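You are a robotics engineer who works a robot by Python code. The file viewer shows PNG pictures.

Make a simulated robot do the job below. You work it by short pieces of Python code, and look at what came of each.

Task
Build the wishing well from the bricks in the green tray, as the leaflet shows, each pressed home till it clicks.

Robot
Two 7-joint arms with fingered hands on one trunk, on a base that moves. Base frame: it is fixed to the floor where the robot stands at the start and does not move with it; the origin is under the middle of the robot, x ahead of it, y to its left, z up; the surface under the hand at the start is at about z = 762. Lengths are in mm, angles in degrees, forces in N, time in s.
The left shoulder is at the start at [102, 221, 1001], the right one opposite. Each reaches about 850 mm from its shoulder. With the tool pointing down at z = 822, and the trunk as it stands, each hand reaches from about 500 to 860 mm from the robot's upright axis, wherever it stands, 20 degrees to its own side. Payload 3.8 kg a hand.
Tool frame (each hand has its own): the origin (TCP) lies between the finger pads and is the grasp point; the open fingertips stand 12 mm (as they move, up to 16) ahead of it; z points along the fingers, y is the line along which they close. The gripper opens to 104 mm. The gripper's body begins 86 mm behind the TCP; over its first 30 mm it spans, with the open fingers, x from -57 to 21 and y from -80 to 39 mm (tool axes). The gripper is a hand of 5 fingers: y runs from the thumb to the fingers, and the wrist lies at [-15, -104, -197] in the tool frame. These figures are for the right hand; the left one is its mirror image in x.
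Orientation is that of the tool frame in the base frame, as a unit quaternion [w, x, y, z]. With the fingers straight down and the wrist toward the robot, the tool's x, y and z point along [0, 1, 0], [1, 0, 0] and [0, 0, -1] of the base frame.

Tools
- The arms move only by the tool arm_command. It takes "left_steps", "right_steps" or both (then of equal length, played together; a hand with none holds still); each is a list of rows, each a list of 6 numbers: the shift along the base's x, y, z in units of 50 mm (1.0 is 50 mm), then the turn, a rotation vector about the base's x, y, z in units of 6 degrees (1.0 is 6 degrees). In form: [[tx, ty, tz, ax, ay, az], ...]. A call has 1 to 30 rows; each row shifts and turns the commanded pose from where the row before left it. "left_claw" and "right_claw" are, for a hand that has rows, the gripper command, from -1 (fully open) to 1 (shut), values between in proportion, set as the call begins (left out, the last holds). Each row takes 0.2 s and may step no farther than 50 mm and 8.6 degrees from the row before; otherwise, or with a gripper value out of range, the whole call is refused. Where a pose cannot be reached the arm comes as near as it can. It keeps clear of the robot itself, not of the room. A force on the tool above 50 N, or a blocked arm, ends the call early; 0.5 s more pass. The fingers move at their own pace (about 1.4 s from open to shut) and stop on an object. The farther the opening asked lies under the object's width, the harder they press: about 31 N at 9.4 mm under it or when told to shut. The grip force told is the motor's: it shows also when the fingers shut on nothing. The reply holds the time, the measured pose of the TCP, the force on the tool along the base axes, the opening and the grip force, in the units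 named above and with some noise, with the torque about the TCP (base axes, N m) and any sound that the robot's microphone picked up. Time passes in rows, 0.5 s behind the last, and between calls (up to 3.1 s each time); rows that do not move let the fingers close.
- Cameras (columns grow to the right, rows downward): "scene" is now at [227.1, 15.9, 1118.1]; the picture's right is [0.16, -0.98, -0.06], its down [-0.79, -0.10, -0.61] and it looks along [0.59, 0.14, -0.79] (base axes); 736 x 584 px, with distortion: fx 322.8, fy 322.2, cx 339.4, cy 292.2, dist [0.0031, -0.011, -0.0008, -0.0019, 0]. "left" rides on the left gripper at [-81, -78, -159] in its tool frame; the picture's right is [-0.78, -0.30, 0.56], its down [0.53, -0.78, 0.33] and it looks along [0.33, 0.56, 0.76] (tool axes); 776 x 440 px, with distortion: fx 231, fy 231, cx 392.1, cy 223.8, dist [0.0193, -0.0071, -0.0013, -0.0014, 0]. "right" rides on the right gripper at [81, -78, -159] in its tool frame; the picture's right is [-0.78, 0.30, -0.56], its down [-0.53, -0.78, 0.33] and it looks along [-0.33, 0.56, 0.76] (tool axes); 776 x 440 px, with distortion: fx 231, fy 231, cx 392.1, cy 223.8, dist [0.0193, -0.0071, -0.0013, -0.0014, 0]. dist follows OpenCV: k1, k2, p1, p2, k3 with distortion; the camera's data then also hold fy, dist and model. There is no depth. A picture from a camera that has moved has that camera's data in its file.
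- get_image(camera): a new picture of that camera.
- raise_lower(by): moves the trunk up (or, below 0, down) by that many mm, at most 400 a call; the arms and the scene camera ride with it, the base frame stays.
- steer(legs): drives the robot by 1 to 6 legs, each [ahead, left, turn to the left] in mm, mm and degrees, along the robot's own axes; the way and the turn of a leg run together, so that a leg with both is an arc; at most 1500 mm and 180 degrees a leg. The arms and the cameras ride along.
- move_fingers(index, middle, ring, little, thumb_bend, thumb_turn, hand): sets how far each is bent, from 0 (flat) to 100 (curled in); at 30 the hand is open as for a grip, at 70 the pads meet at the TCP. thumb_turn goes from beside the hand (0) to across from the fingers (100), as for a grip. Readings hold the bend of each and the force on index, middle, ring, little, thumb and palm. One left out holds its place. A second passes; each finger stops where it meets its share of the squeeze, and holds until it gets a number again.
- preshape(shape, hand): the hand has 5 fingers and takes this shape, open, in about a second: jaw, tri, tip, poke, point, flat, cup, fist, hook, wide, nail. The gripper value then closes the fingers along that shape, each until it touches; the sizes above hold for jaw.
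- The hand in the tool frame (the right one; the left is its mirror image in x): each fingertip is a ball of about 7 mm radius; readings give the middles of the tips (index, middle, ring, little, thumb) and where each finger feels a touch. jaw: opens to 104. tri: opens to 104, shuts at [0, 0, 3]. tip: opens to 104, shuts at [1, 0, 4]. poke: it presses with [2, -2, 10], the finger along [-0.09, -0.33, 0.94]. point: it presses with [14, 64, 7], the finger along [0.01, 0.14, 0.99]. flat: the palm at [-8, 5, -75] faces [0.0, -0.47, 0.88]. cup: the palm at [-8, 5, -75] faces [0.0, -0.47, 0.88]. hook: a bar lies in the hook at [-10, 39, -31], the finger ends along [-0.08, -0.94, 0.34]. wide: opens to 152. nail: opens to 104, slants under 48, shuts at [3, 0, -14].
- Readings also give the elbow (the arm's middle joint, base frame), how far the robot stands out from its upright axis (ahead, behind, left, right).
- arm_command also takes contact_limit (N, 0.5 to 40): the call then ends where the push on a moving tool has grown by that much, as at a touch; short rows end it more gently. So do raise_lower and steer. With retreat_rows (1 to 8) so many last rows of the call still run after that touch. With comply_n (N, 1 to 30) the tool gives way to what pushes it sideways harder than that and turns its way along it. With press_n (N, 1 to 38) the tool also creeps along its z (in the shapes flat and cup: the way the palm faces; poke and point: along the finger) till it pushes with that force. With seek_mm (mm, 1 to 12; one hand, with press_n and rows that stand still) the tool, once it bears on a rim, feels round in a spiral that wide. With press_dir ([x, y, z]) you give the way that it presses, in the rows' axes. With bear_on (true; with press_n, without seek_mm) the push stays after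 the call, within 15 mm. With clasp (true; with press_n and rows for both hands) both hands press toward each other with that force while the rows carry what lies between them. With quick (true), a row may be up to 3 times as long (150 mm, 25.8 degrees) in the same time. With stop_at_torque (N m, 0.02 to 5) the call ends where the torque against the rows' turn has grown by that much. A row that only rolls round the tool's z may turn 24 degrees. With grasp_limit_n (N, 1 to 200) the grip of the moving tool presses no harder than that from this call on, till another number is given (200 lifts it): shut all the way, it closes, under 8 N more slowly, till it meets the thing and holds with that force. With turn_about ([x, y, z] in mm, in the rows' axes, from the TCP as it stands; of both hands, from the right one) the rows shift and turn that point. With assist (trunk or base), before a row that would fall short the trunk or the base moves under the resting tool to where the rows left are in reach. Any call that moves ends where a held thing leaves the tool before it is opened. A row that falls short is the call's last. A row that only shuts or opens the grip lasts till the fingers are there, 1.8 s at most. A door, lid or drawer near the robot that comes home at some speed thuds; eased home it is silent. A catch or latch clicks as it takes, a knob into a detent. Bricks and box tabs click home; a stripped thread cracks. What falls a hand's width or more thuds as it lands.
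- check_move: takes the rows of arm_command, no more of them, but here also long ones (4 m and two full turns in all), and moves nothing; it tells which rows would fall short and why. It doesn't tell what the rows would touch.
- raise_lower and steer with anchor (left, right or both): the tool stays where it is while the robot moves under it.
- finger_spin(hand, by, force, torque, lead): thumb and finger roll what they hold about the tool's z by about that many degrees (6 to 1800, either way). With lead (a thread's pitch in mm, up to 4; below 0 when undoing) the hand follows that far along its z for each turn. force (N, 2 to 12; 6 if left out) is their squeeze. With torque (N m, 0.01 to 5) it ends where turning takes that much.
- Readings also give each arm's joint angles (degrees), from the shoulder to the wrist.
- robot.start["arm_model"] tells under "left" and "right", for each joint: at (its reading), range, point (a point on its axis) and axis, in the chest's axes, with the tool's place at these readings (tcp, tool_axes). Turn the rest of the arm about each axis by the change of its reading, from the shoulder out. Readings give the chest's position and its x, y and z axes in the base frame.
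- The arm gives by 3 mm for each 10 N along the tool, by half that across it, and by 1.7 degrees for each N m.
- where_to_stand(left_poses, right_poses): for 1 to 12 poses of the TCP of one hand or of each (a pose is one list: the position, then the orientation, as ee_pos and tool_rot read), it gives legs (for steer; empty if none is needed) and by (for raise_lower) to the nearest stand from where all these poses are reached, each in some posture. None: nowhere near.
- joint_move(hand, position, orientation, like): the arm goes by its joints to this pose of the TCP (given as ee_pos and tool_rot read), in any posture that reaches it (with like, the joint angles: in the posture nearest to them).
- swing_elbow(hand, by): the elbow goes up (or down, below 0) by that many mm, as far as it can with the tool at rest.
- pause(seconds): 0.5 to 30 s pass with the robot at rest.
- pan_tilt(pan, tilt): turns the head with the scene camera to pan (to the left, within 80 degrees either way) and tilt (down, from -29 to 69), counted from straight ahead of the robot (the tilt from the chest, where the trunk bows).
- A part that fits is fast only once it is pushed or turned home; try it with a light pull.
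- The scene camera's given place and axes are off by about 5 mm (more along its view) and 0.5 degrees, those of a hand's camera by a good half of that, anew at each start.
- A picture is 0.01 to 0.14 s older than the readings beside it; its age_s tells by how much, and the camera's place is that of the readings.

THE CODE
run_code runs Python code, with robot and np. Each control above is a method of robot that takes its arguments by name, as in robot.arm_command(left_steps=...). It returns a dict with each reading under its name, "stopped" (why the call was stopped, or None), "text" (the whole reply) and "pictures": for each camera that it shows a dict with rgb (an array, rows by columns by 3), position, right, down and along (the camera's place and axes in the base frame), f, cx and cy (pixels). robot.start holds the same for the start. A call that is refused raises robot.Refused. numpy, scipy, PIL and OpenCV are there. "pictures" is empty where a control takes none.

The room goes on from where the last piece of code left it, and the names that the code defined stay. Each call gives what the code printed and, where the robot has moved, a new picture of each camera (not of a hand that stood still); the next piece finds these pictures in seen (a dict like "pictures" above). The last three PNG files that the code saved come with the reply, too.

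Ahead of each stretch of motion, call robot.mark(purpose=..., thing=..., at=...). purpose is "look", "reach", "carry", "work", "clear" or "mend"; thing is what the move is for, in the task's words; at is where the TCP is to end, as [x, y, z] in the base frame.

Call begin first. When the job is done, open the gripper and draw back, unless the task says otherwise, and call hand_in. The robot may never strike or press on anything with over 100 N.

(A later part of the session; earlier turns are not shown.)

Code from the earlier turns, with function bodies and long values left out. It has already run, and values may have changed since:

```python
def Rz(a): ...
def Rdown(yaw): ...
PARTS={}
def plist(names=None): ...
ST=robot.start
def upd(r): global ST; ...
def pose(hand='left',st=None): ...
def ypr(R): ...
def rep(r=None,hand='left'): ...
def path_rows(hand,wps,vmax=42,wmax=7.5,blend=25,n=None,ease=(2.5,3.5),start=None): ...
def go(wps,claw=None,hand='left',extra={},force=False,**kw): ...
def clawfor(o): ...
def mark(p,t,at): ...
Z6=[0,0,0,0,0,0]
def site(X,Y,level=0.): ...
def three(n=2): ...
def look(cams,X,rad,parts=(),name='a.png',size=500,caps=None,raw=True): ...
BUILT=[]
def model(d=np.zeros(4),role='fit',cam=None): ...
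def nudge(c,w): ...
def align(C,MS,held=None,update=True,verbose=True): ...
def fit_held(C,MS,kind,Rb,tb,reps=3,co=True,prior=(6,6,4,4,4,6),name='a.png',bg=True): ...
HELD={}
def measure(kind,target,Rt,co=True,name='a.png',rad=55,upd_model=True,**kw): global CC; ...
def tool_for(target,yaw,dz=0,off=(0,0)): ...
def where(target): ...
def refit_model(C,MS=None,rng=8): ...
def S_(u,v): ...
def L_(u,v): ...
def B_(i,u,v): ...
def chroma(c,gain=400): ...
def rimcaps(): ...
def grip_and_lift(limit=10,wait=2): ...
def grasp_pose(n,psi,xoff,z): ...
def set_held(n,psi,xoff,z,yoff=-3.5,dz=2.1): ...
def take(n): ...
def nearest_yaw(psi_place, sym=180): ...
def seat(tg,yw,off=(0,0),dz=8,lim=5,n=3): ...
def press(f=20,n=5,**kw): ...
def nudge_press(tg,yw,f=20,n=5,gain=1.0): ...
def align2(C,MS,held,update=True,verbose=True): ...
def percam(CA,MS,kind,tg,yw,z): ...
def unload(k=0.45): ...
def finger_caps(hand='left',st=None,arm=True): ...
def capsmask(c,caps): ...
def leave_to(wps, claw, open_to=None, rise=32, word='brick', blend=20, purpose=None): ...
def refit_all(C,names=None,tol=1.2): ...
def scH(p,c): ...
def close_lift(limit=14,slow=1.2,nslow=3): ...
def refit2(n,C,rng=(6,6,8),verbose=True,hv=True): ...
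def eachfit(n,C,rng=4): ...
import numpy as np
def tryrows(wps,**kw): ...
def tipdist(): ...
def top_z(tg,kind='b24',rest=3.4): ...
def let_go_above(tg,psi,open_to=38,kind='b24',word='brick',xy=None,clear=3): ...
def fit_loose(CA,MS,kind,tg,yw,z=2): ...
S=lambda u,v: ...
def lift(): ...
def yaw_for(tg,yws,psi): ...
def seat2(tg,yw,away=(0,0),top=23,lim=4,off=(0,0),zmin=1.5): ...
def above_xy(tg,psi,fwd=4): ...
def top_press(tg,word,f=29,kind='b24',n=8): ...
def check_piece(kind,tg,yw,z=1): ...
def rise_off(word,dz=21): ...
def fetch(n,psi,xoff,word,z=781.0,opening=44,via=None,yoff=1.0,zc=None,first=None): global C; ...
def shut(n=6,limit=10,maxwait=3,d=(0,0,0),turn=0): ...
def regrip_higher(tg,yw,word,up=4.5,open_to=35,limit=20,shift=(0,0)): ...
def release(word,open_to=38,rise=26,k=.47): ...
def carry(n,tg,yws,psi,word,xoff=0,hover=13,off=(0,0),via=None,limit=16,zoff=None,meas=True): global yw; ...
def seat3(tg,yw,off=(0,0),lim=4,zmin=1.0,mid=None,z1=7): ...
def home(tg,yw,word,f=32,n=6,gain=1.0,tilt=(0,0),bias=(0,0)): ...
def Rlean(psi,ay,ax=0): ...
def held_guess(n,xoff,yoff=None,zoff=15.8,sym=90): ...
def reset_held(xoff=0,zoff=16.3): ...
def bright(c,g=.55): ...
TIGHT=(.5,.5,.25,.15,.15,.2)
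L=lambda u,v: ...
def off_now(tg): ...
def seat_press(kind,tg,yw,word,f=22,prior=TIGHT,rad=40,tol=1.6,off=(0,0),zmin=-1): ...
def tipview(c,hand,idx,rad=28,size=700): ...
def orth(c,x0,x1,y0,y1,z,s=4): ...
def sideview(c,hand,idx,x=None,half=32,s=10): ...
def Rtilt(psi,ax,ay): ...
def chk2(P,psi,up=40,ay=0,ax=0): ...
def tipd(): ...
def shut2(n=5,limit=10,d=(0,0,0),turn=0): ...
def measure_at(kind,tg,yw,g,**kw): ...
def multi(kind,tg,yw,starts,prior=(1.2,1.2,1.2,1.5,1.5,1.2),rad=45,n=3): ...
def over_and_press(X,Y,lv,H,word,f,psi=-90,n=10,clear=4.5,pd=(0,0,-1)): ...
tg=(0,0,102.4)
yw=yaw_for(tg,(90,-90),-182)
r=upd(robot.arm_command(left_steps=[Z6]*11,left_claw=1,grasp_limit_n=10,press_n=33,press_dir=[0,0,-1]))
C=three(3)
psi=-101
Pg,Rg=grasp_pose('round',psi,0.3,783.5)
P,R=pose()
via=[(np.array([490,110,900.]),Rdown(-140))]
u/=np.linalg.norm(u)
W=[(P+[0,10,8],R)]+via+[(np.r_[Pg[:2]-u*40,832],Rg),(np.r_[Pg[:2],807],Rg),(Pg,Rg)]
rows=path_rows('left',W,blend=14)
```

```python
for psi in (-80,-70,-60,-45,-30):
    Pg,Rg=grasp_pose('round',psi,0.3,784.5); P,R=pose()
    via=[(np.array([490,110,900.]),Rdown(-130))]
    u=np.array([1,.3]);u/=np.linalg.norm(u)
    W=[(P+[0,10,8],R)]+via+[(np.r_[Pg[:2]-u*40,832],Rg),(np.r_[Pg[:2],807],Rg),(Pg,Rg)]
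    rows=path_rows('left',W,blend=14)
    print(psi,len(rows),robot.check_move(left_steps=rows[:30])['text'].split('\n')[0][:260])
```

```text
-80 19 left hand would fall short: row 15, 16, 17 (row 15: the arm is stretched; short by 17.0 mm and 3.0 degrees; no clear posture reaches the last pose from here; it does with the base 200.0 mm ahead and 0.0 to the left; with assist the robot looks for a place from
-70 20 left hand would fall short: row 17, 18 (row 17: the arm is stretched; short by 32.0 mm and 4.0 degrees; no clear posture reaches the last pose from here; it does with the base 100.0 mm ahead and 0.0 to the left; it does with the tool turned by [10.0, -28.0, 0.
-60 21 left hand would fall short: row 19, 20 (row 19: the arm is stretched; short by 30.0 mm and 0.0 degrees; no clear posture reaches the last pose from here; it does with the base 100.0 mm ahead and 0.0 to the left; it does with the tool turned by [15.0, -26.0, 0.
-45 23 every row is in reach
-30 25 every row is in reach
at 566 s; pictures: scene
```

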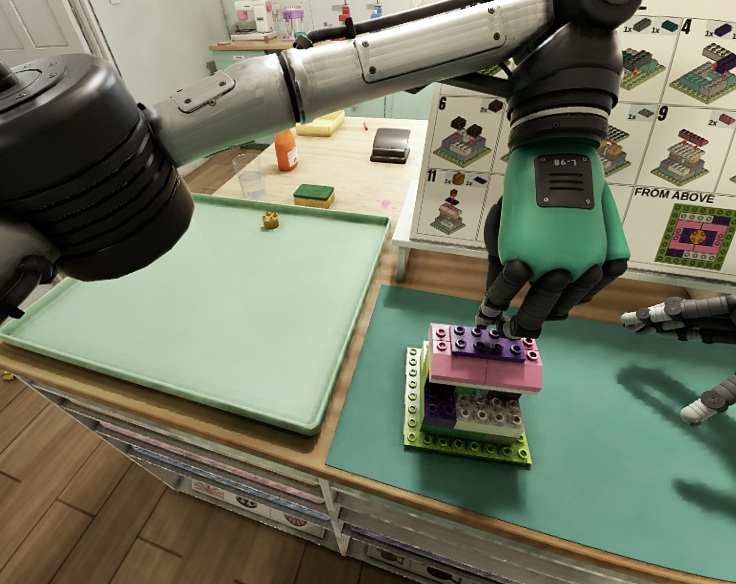

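```python
psi=-40
PARTS['round']['p'][:2]=[781.3,239.0]
Pg,Rg=grasp_pose('round',psi,0.3,785.0); P,R=pose()
Ph=Pg+[0,0,14]
via=[(np.array([490,110,900.]),Rdown(-125))]
u=np.array([1,.3]);u/=np.linalg.norm(u)
W=[(P+[0,10,8],R)]+via+[(np.r_[Pg[:2]-u*45,838],Rg),(np.r_[Pg[:2],815],Rg),(Ph+[0,0,8],Rg)]
mark('reach','orange round brick',Pg)
r=go(W,claw=clawfor(45),extra=dict(grasp_limit_n=200),blend=14); print(r['stopped'],ST['left_fingertips'])
C=three(2); E=eachfit('round',C[:2]); look(C[:2],PARTS['round']['p'][:3]+[0,0,15],45,plist(['round']),name='a.png',size=600,raw=True)
```

```text
t=571.3 stopped=None P=[782.1 239.8 804.3] yaw,tilt=[-40.2   -0.41   0.06] F=[-0.5, -0.5, 0.7] T=[0.0, -0.03, 0.01] open=42.6 grip=0.1 ff=[0.0, 0.0, 0.1, 0.1, 0.0, 0.0]
   > left joints allow a turn about the tool's z of: [0.0, -100.0]
None [[-8.6, 28.9, 4.0], [8.7, 28.6, 3.6], [25.1, -6.5, -55.3], [36.5, -8.1, -62.1], [-0.9, -30.7, 3.0]]
round scene [781.61 237.71 -14.66] in tool [-1.68  0.83 37.  ]
round left [781.81 237.17 -11.63] in tool [-1.97  1.34 37.  ]
at 571 s; pictures: scene, left, a.png
```

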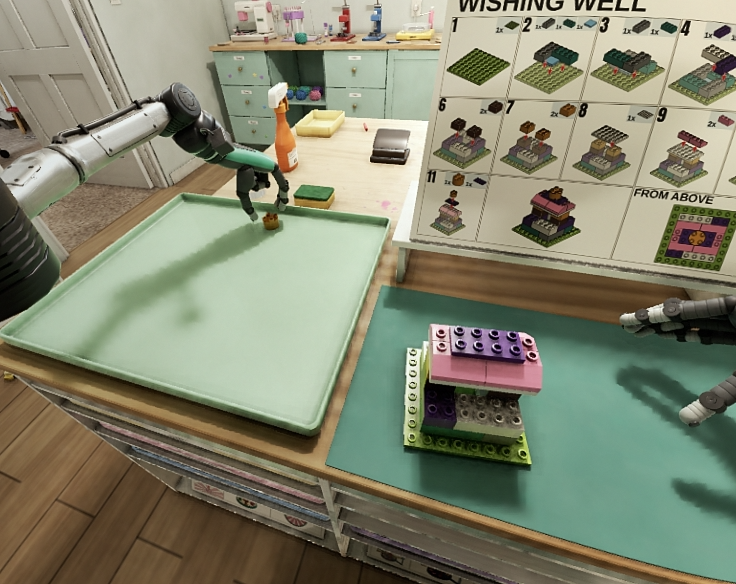

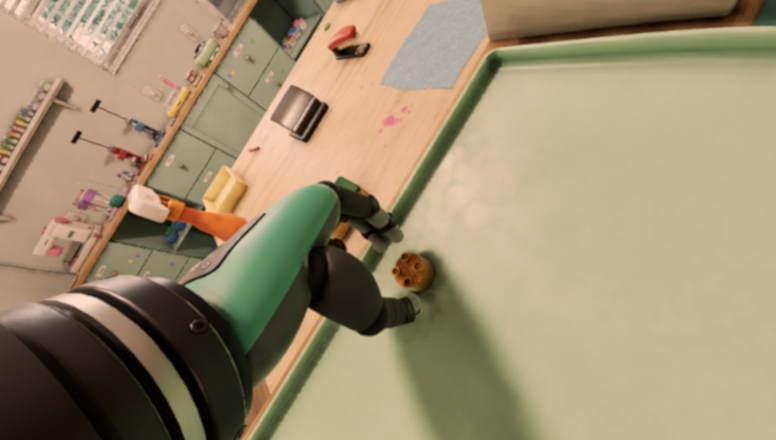

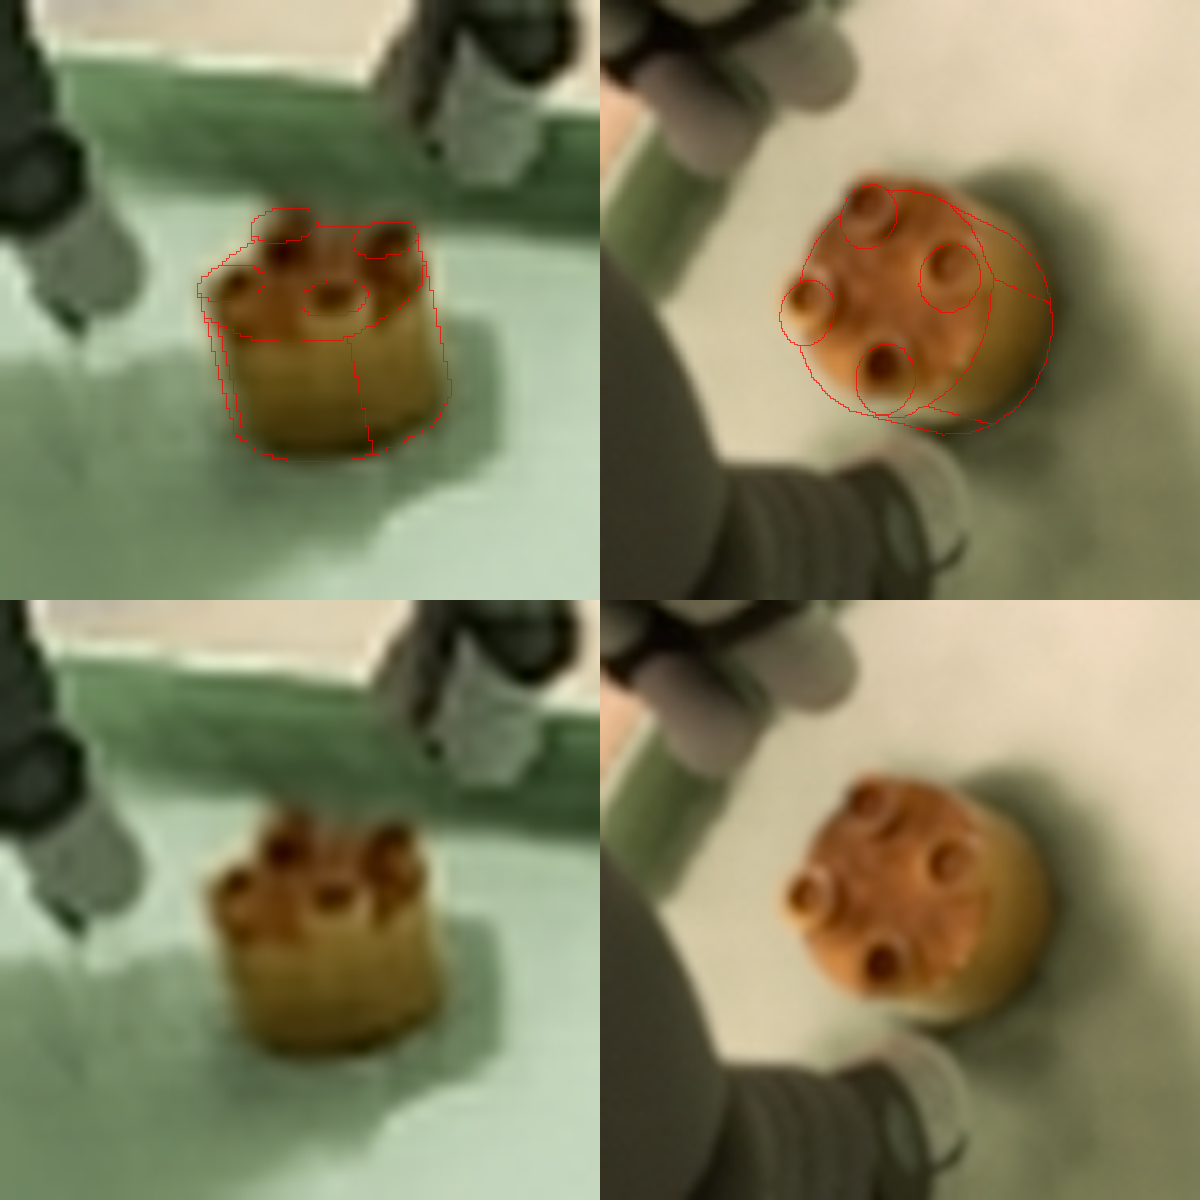

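```python
PARTS['round']['p'][[0,1,3]]=[781.75,237.35,-11.6]
P,R=pose(); d=R@np.array([-1.6,1.5,0]); dz=784.6-P[2]
rows=[[d[0]*.6/50,d[1]*.6/50,dz*.35/50,0,0,0],[d[0]*.4/50,d[1]*.4/50,dz*.4/50,0,0,0],[0,0,dz*.25/50,0,0,0]]
r=upd(robot.arm_command(left_steps=rows)); rep(r)
if not r['stopped']:
    ok=shut(n=5,limit=10); print(ok,ST['left_fingertips'])
C=three(2); E=eachfit('round',C[:2]); look(C[:2],PARTS['round']['p'][:3]+[0,0,15],45,plist(['round']),name='a.png',size=600,raw=True)
```

```text
t=572.1 stopped=None P=[780.7 238.  785.8] yaw,tilt=[-40.2   -0.41   0.06] F=[0.7, 0.8, -0.8] T=[0.0, 0.0, -0.01] open=42.6 grip=0.1 ff=[0.0, 0.0, 0.0, 0.0, 0.0, 0.1]
   > left joints allow a turn about the tool's z of: [0.0, -100.0]
t=574.2 stopped=None P=[780.9 238.1 785.6] yaw,tilt=[-40.2   -0.41   0.06] F=[-0.5, 0.3, 0.4] T=[0.0, -0.01, -0.02] open=24.0 grip=10.3 ff=[5.1, 4.2, 0.0, 0.1, 9.1, 0.1]
   > left_mean force: [-0.05, -0.05, 0.08]
   > left_touch: [[-6.0, 13.3, 4.3], [7.0, 14.3, 3.8], -, -, [0.5, -17.5, 3.3]]
   > right_mean force: [0.01, 0.08, 0.09]
   > left joints allow a turn about the tool's z of: [0.0, -100.0]
tipdist 40.150000000000006 [ 18.6  18.1 -21.8]
True [[-7.9, 18.6, 3.7], [8.8, 18.1, 3.8], [24.9, -7.1, -64.3], [35.9, -7.5, -68.7], [0.3, -21.8, 3.0]]
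round scene [782.1  239.57 -12.19] in tool [ 2.01 -0.1  18.27]
round left [781.76 239.75 -12.05] in tool [ 1.93 -0.48 18.27]
at 574 s; pictures: scene, left, a.png
```

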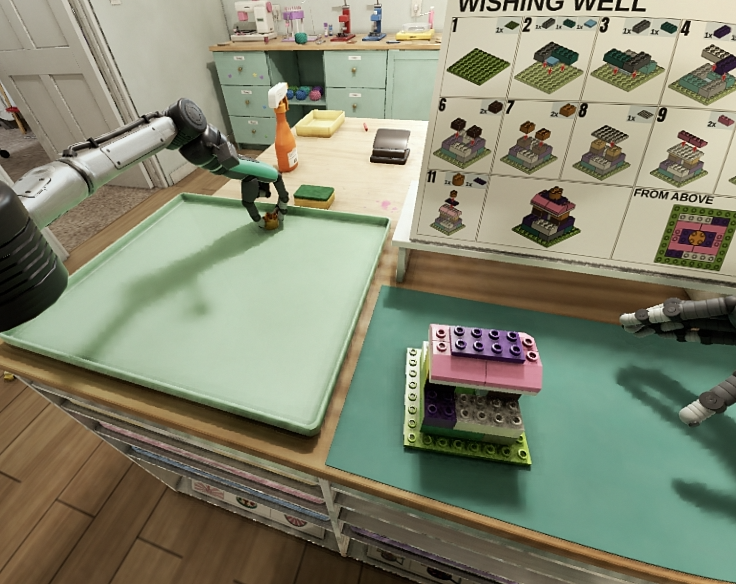

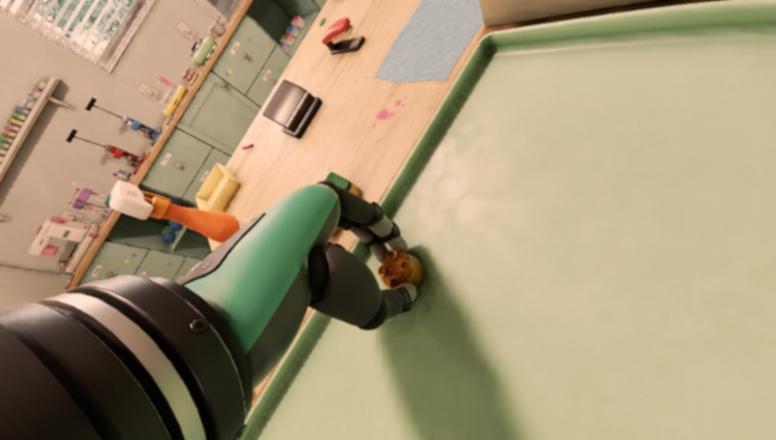

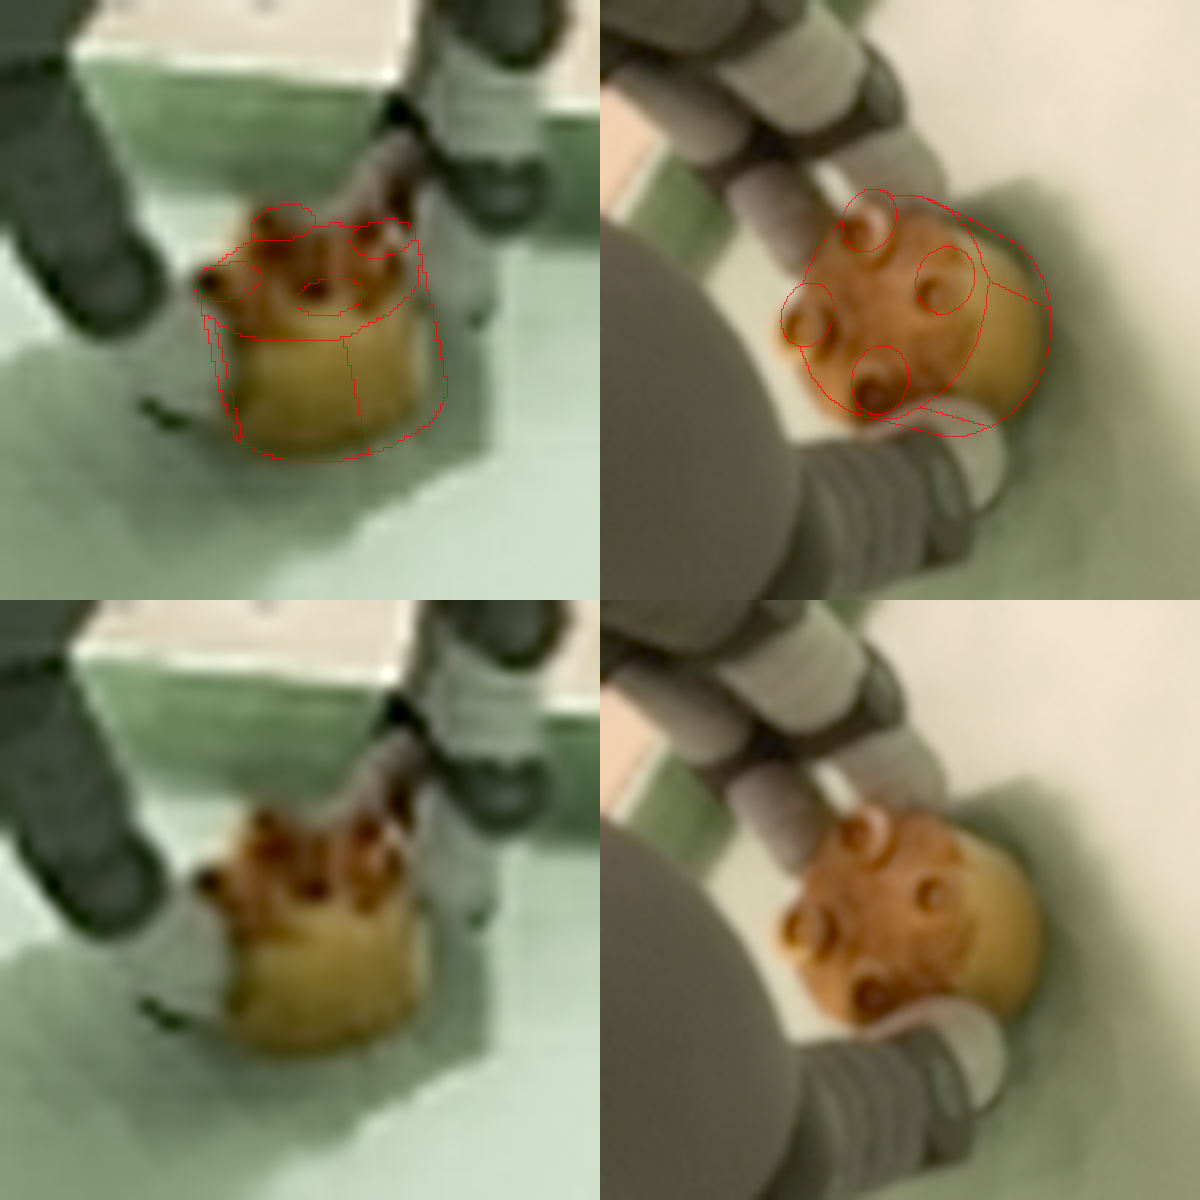

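```python
tg=(0,0,108.8); P,R=pose()
HELD['kind']='round'; HELD['name']='round'; HELD['R']=R.T@Rz(-12.0); HELD['t']=np.array([1.0,-1.0,18.0])
yw=yaw_for(tg,(0,90,180,-90),-122); Ph,Rh=tool_for(tg,yw,12); print(yw,Ph,ypr(Rh))
mark('carry','orange round brick',tool_for(tg,yw,3)[0])
if lift():
    P,R=pose()
    W=[(P+[-45,-5,24],R),(np.array([495,110,925.]),Rdown(-100)),(Ph+[10,60,22],Rh),(Ph+[0,4,16],Rh),(Ph,Rh)]
    r=go(W,claw=1,extra=dict(grasp_limit_n=16),blend=14); print(r['stopped'],ST['left_fingertips'])
    if not r['stopped']: measure('round',tg,yw,rad=45)
```

```text
-90 [431.07 -93.28 907.41] [-120.59   -0.01    0.41]
t=575.3 stopped=None P=[782.2 238.5 813.6] yaw,tilt=[-40.2   -0.36  -0.04] F=[0.8, 0.5, 1.2] T=[-0.02, 0.03, -0.01] open=22.4 grip=9.7 ff=[5.1, 4.8, 0.0, 0.1, 9.6, 0.0]
   > left_touch: [[-5.5, 12.9, 4.9], [7.4, 13.8, 4.0], -, -, [0.7, -17.0, 3.2]]
   > left joints allow a turn about the tool's z of: [0.0, -100.0]
tipdist 39.1
t=579.1 stopped=None P=[429.6 -94.1 905.7] yaw,tilt=[-120.49    0.2     0.3 ] F=[-0.2, 0.6, -0.2] T=[-0.01, -0.03, -0.02] open=20.6 grip=16.1 ff=[9.0, 8.7, 0.0, 0.1, 15.8, 0.1]
   > left_touch: [[-6.2, 13.9, 3.4], [7.2, 13.6, 3.4], -, -, [0.7, -16.0, 3.0]]
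   > left joints allow a turn about the tool's z of: [110.0, -160.0]
None [[-8.6, 16.3, 3.5], [8.8, 18.1, 3.8], [24.7, -5.9, -66.3], [36.5, -5.1, -71.2], [-0.2, -20.9, 3.0]]
model shift [-0.17 -0.15 -0.03 -0.06] per camera [array([ 0.04,  0.09, -0.  ]), array([ 0.04, -0.22,  0.08]), array([0.05, 0.01, 0.02])]
fit [ 0.64  0.43 -0.47  0.31  1.61  1.53] sd [0.05 0.06 0.03 0.15 0.13 0.13] views 3
piece - site [-0.62 -0.2   9.82] turn err [0.52 1.5  1.68] in tool [ 1.34 -1.7  18.47] [ -0.04  -1.26 -29.73]
at 579 s; pictures: scene, left, a.png
```

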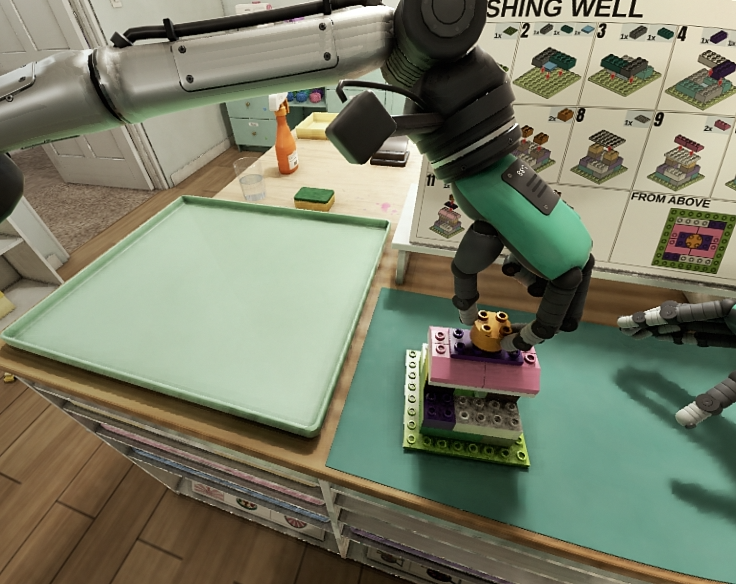

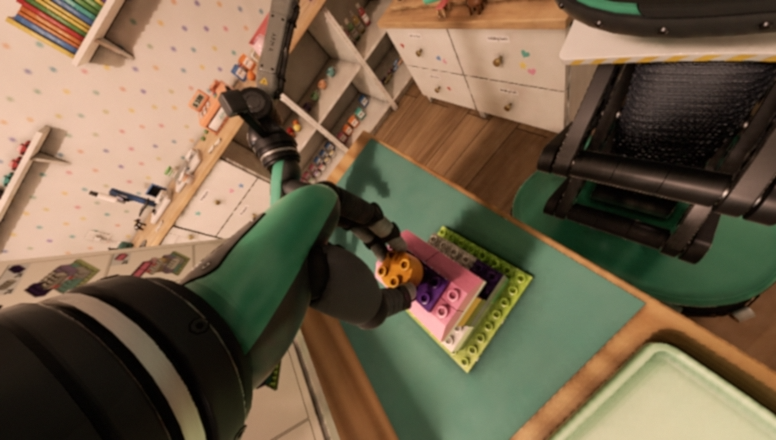

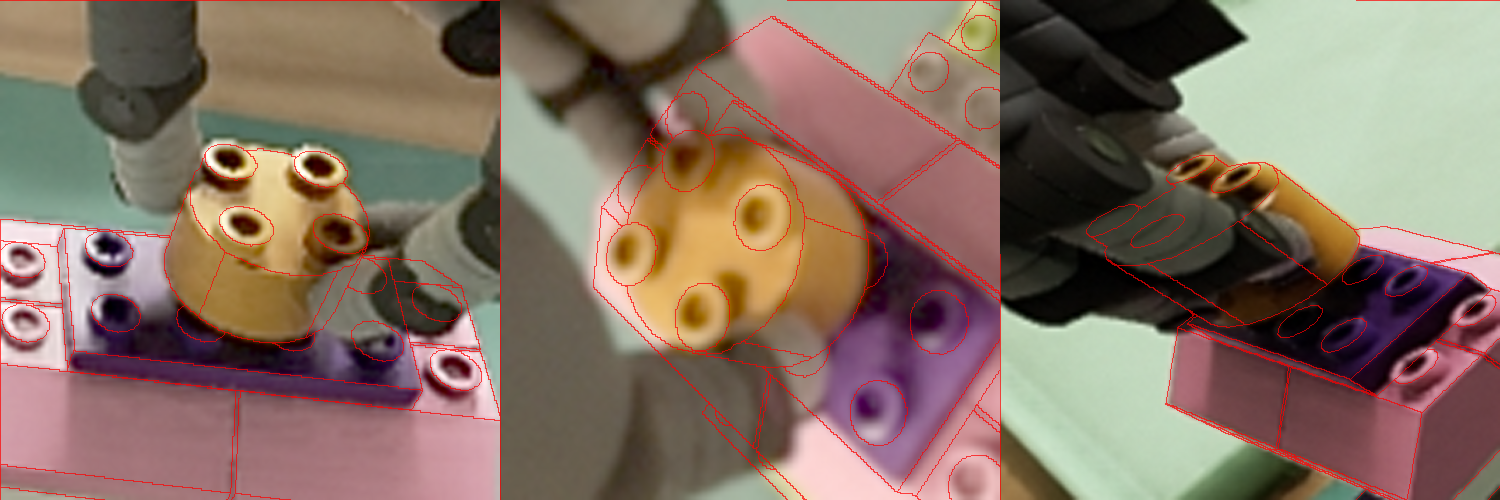

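```python
seat3(tg,yw,off=(0,0),lim=4,zmin=0.5,z1=6.5)
measure('round',tg,yw,co=False,prior=TIGHT,rad=40); print(off_now(tg))
```

```text
t=580.8 stopped=stopped in row 5 (left hand): the force on the tool changed by as much as was asked; the commanded pose now lies on the row's line, as far along as the tool got P=[429.5 -93.1 899.7] yaw,tilt=[-121.94   -0.43   -1.07] F=[0.3, 0.9, 1.9] T=[-0.04, 0.01, 0.0] open=20.4 grip=16.1 ff=[9.3, 8.8, 0.0, 0.0, 16.1, 0.0]
   > left_touch: [[-5.9, 13.7, 4.1], [6.9, 13.4, 3.9], -, -, [-0.1, -16.3, 3.6]]
   > left joints allow a turn about the tool's z of: [120.0, -160.0]
   > stopped in row 5 (left hand): the force on the tool changed by as much as was asked; the commanded pose now lies on the row's line, as far along as the tool got
   piece-site (if no slip) [-0.29  0.57  3.87]
model shift [-0.08 -0.05 -0.13 -0.01] per camera [array([0.04, 0.02, 0.02]), array([-0.06,  0.09, -0.04]), array([0.03, 0.  , 0.01])]
fit [-0.04 -0.58 -0.59 -0.04 -0.01 -0.3 ] sd [0.04 0.05 0.03 0.11 0.09 0.09] views 3
piece - site [-0.23  0.03  3.27] turn err [-0.14  0.12 -0.06] in tool [ 1.59 -1.18 19.07] [ -0.08  -1.24 -29.43]
[-0.23  0.03  3.27]
at 581 s; pictures: scene, left, a.png
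```

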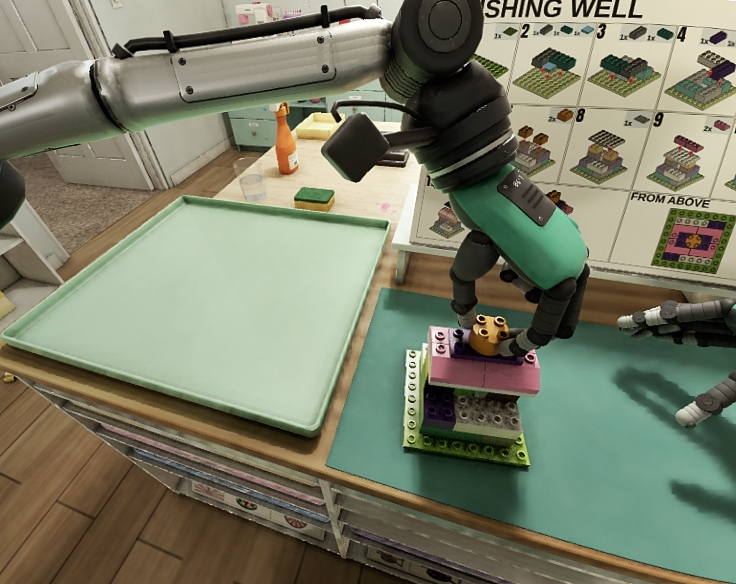

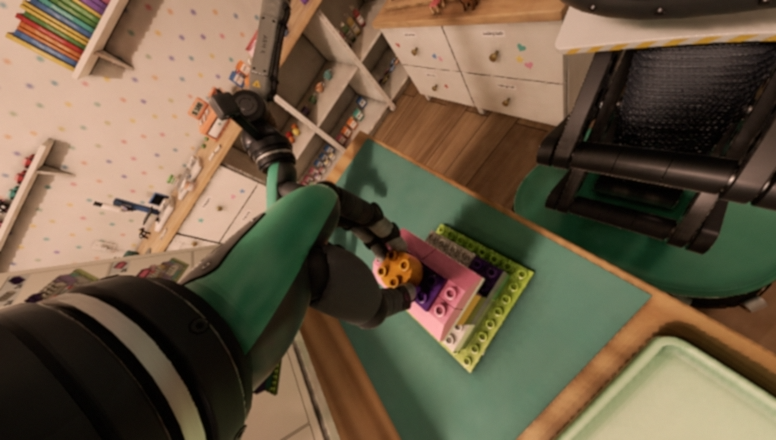

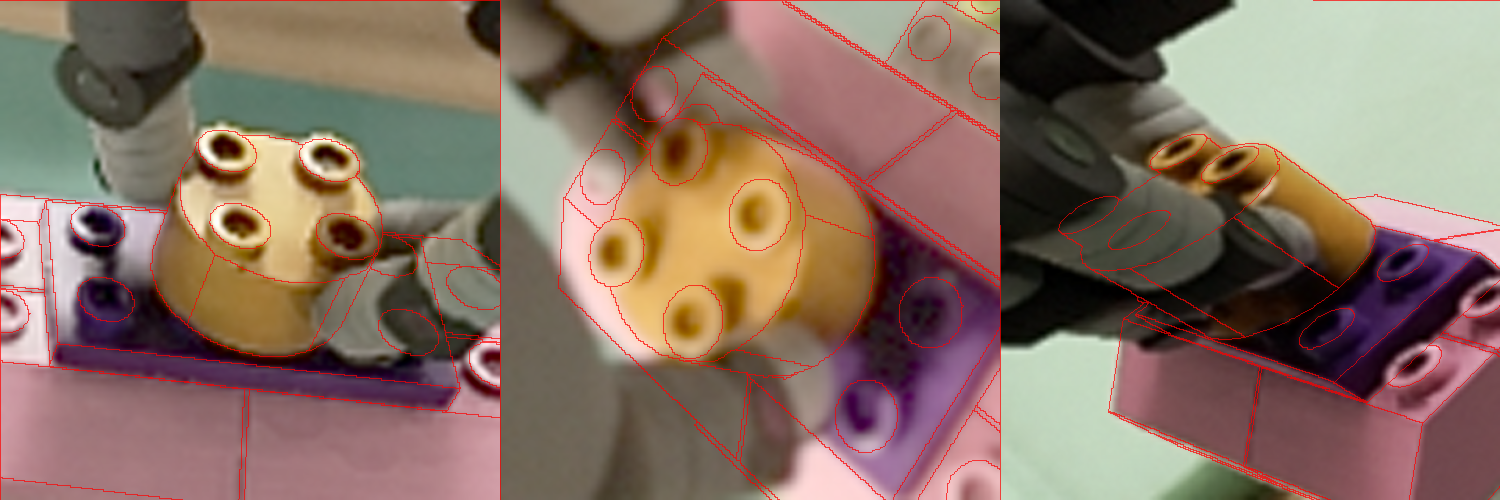

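```python
mark('work','orange round brick',tool_for(tg,yw,0)[0])
r=upd(robot.arm_command(left_steps=[Z6]*2,left_claw=1,grasp_limit_n=25,press_n=3,press_dir=[0,0,-1])); rep(r); print(ST['left_fingertips'])
if not r['stopped']:
    r=press(24,5); where(tg); print(r.get('heard'),ST['left_fingertips'])
measure('round',tg,yw,co=False,prior=(1.5,1.5,3,2,2,2),rad=40)
```

```text
t=581.4 stopped=None P=[429.8 -93.  899.3] yaw,tilt=[-121.8    -0.42   -1.07] F=[0.1, 1.5, 4.0] T=[-0.01, 0.03, 0.03] open=19.5 grip=24.9 ff=[11.3, 11.7, 0.0, 0.1, 25.6, 0.0]
   > left_mean force: [-0.57, 0.73, 1.42]
   > left_touch: [[-7.5, 13.5, 4.2], [8.0, 13.6, 3.7], -, -, [0.6, -15.7, 3.4]]
   > right_mean force: [0.39, 0.21, -0.18]
   > left joints allow a turn about the tool's z of: [120.0, -160.0]
[[-9.7, 16.2, 4.1], [9.6, 18.3, 3.6], [24.7, -5.9, -66.3], [36.5, -5.1, -71.2], [-0.2, -20.9, 3.0]]
t=582.6 stopped=None P=[430.3 -94.3 894.8] yaw,tilt=[-122.16   -0.96   -1.27] F=[0.3, 1.0, 21.5] T=[0.05, -0.01, 0.02] open=20.5 grip=25.2 ff=[12.5, 14.4, 0.0, 0.0, 28.5, 0.0]
   > left_mean force: [0.2, 0.81, 14.57]
   > left_touch: [[-7.9, 12.6, 3.9], [8.0, 12.8, 3.9], -, -, [0.4, -16.7, 2.6]]
   > right_mean force: [0.04, -0.24, 0.24]
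   > left joints allow a turn about the tool's z of: [120.0, -150.0]
   > heard: click
   piece-site (if no slip) [ 0.69 -1.31 -1.62]
click [[-9.7, 16.2, 4.1], [9.1, 17.6, 3.3], [24.7, -5.9, -66.3], [36.5, -5.1, -71.2], [0.1, -20.8, 2.2]]
model shift [ 0.16 -0.21 -0.37 -0.06] per camera [array([-0.08,  0.07, -0.06]), array([ 0.18, -0.12,  0.07]), array([0.01, 0.02, 0.02])]
fit [-0.74  0.73  1.87 -0.42  1.11 -0.48] sd [0.06 0.06 0.05 0.16 0.14 0.12] views 3
piece - site [-0.24 -0.41  0.25] turn err [-1.1   1.03 -0.7 ] in tool [ 0.63 -1.4  17.17] [ -0.83  -2.19 -28.96]
at 583 s; pictures: scene, left, a.png
```

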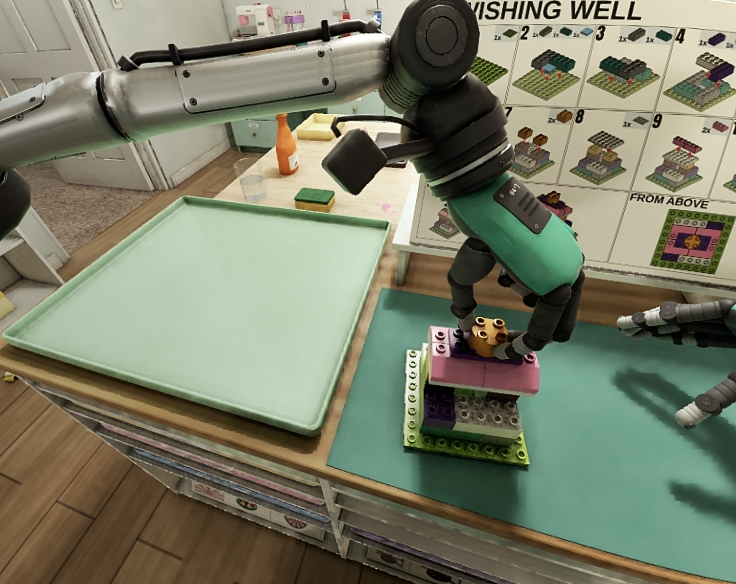

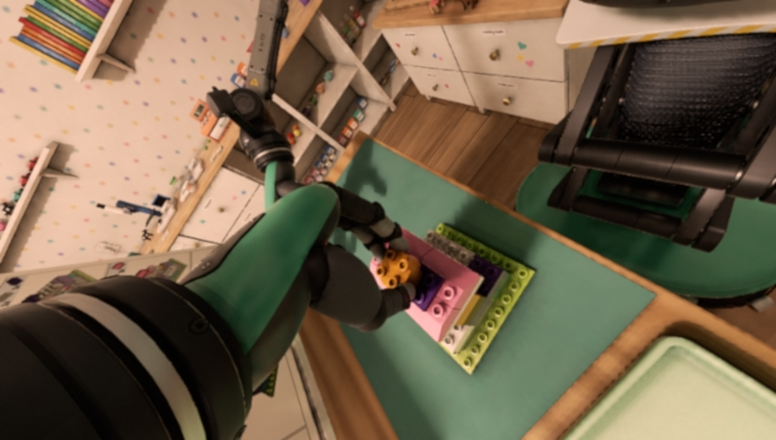

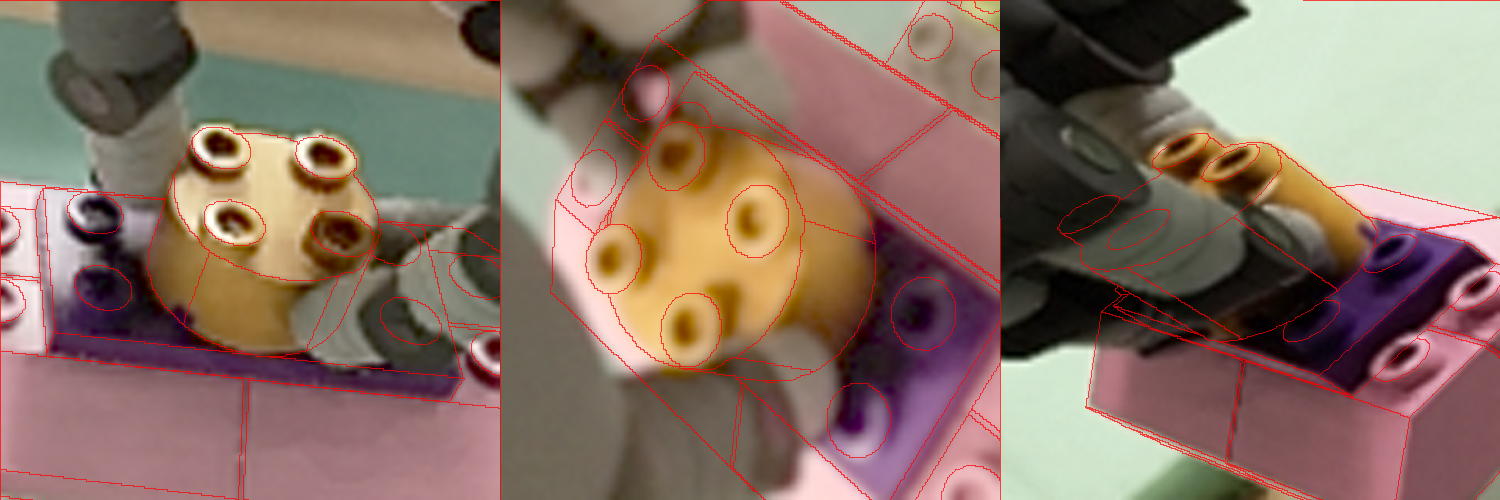

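```python
release('orange round brick',open_to=42,rise=32,k=.45)
res=check_piece('round',tg,yw,0.3)
```

```text
t=583.2 stopped=None P=[430.4 -93.3 894.2] yaw,tilt=[-122.27   -0.68   -1.11] F=[0.6, -1.5, 7.4] T=[0.01, 0.0, 0.05] open=20.3 grip=25.0 ff=[12.4, 13.8, 0.0, 0.1, 25.7, 0.0]
   > left_touch: [[-8.3, 12.0, 3.8], [8.8, 13.1, 2.4], -, -, [0.2, -16.4, 2.2]]
   > left joints allow a turn about the tool's z of: [120.0, -150.0]
t=585.3 stopped=None P=[431.6 -93.2 923. ] yaw,tilt=[-122.27   -0.43   -1.07] F=[0.2, -1.0, -0.3] T=[0.01, -0.01, 0.03] open=42.1 grip=0.0 ff=[0.1, 0.0, 0.0, 0.0, 0.0, 0.0]
   > left joints allow a turn about the tool's z of: [110.0, -160.0]
fit [ 0.02 -0.   -0.19 -0.2   0.17 -0.38] sd [0.03 0.04 0.02 0.09 0.07 0.07] views 3
piece - site [ 0.02 -0.    0.11] turn [-0.2   0.17 -0.38]
at 585 s; pictures: scene, left, a.png
```

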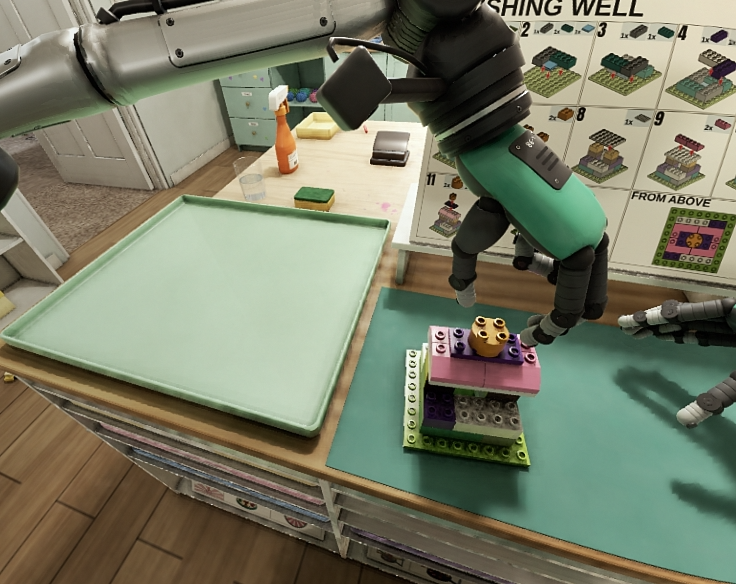

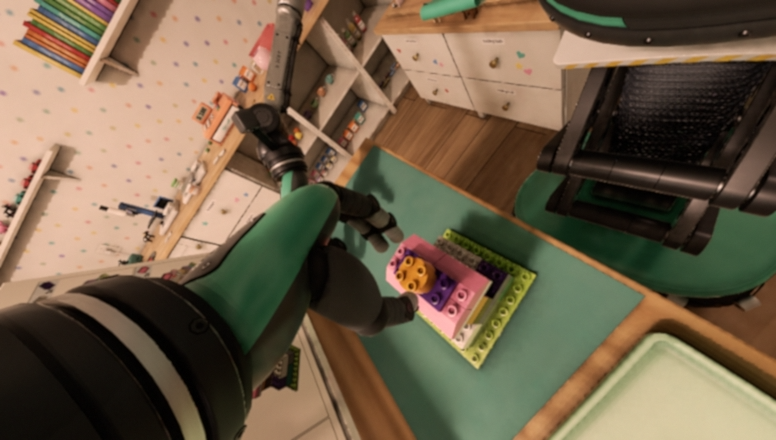

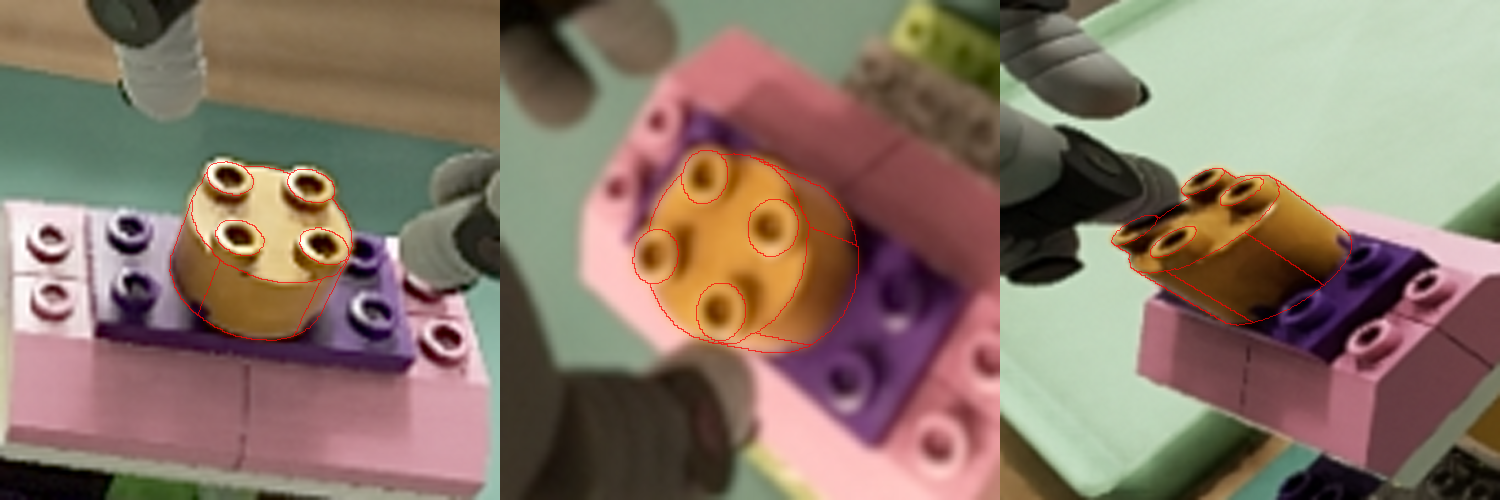

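```python
BUILT.append(('R','round',0,0,108.8,0)); take('round')
P,R=pose(); Pe=np.array([480,150,940.])
mark('clear','wishing well',Pe)
r=go([(P+[0,8,24],R),(Pe,Rdown(-100))],claw=-1,extra=dict(grasp_limit_n=200),blend=14)
C=three(4)
by=PARTS['base']['p'][3]
parts=[(k,Rz(y+by),site(X,Y,lv)) for (_,k,X,Y,lv,y) in BUILT]
look(C,site(0,0,60),105,parts,name='a.png',size=640,raw=True)
```

```text
t=587.6 stopped=None P=[480.1 151.  941.4] yaw,tilt=[-99.87   0.     0.  ] F=[-0.5, -0.6, 0.1] T=[0.0, 0.02, 0.01] open=97.9 grip=0.1 ff=[0.0, 0.0, 0.1, 0.0, 0.0, 0.1]
   > left joints allow a turn about the tool's z of: [120.0, -230.0]
at 588 s; pictures: scene, left, a.png
```

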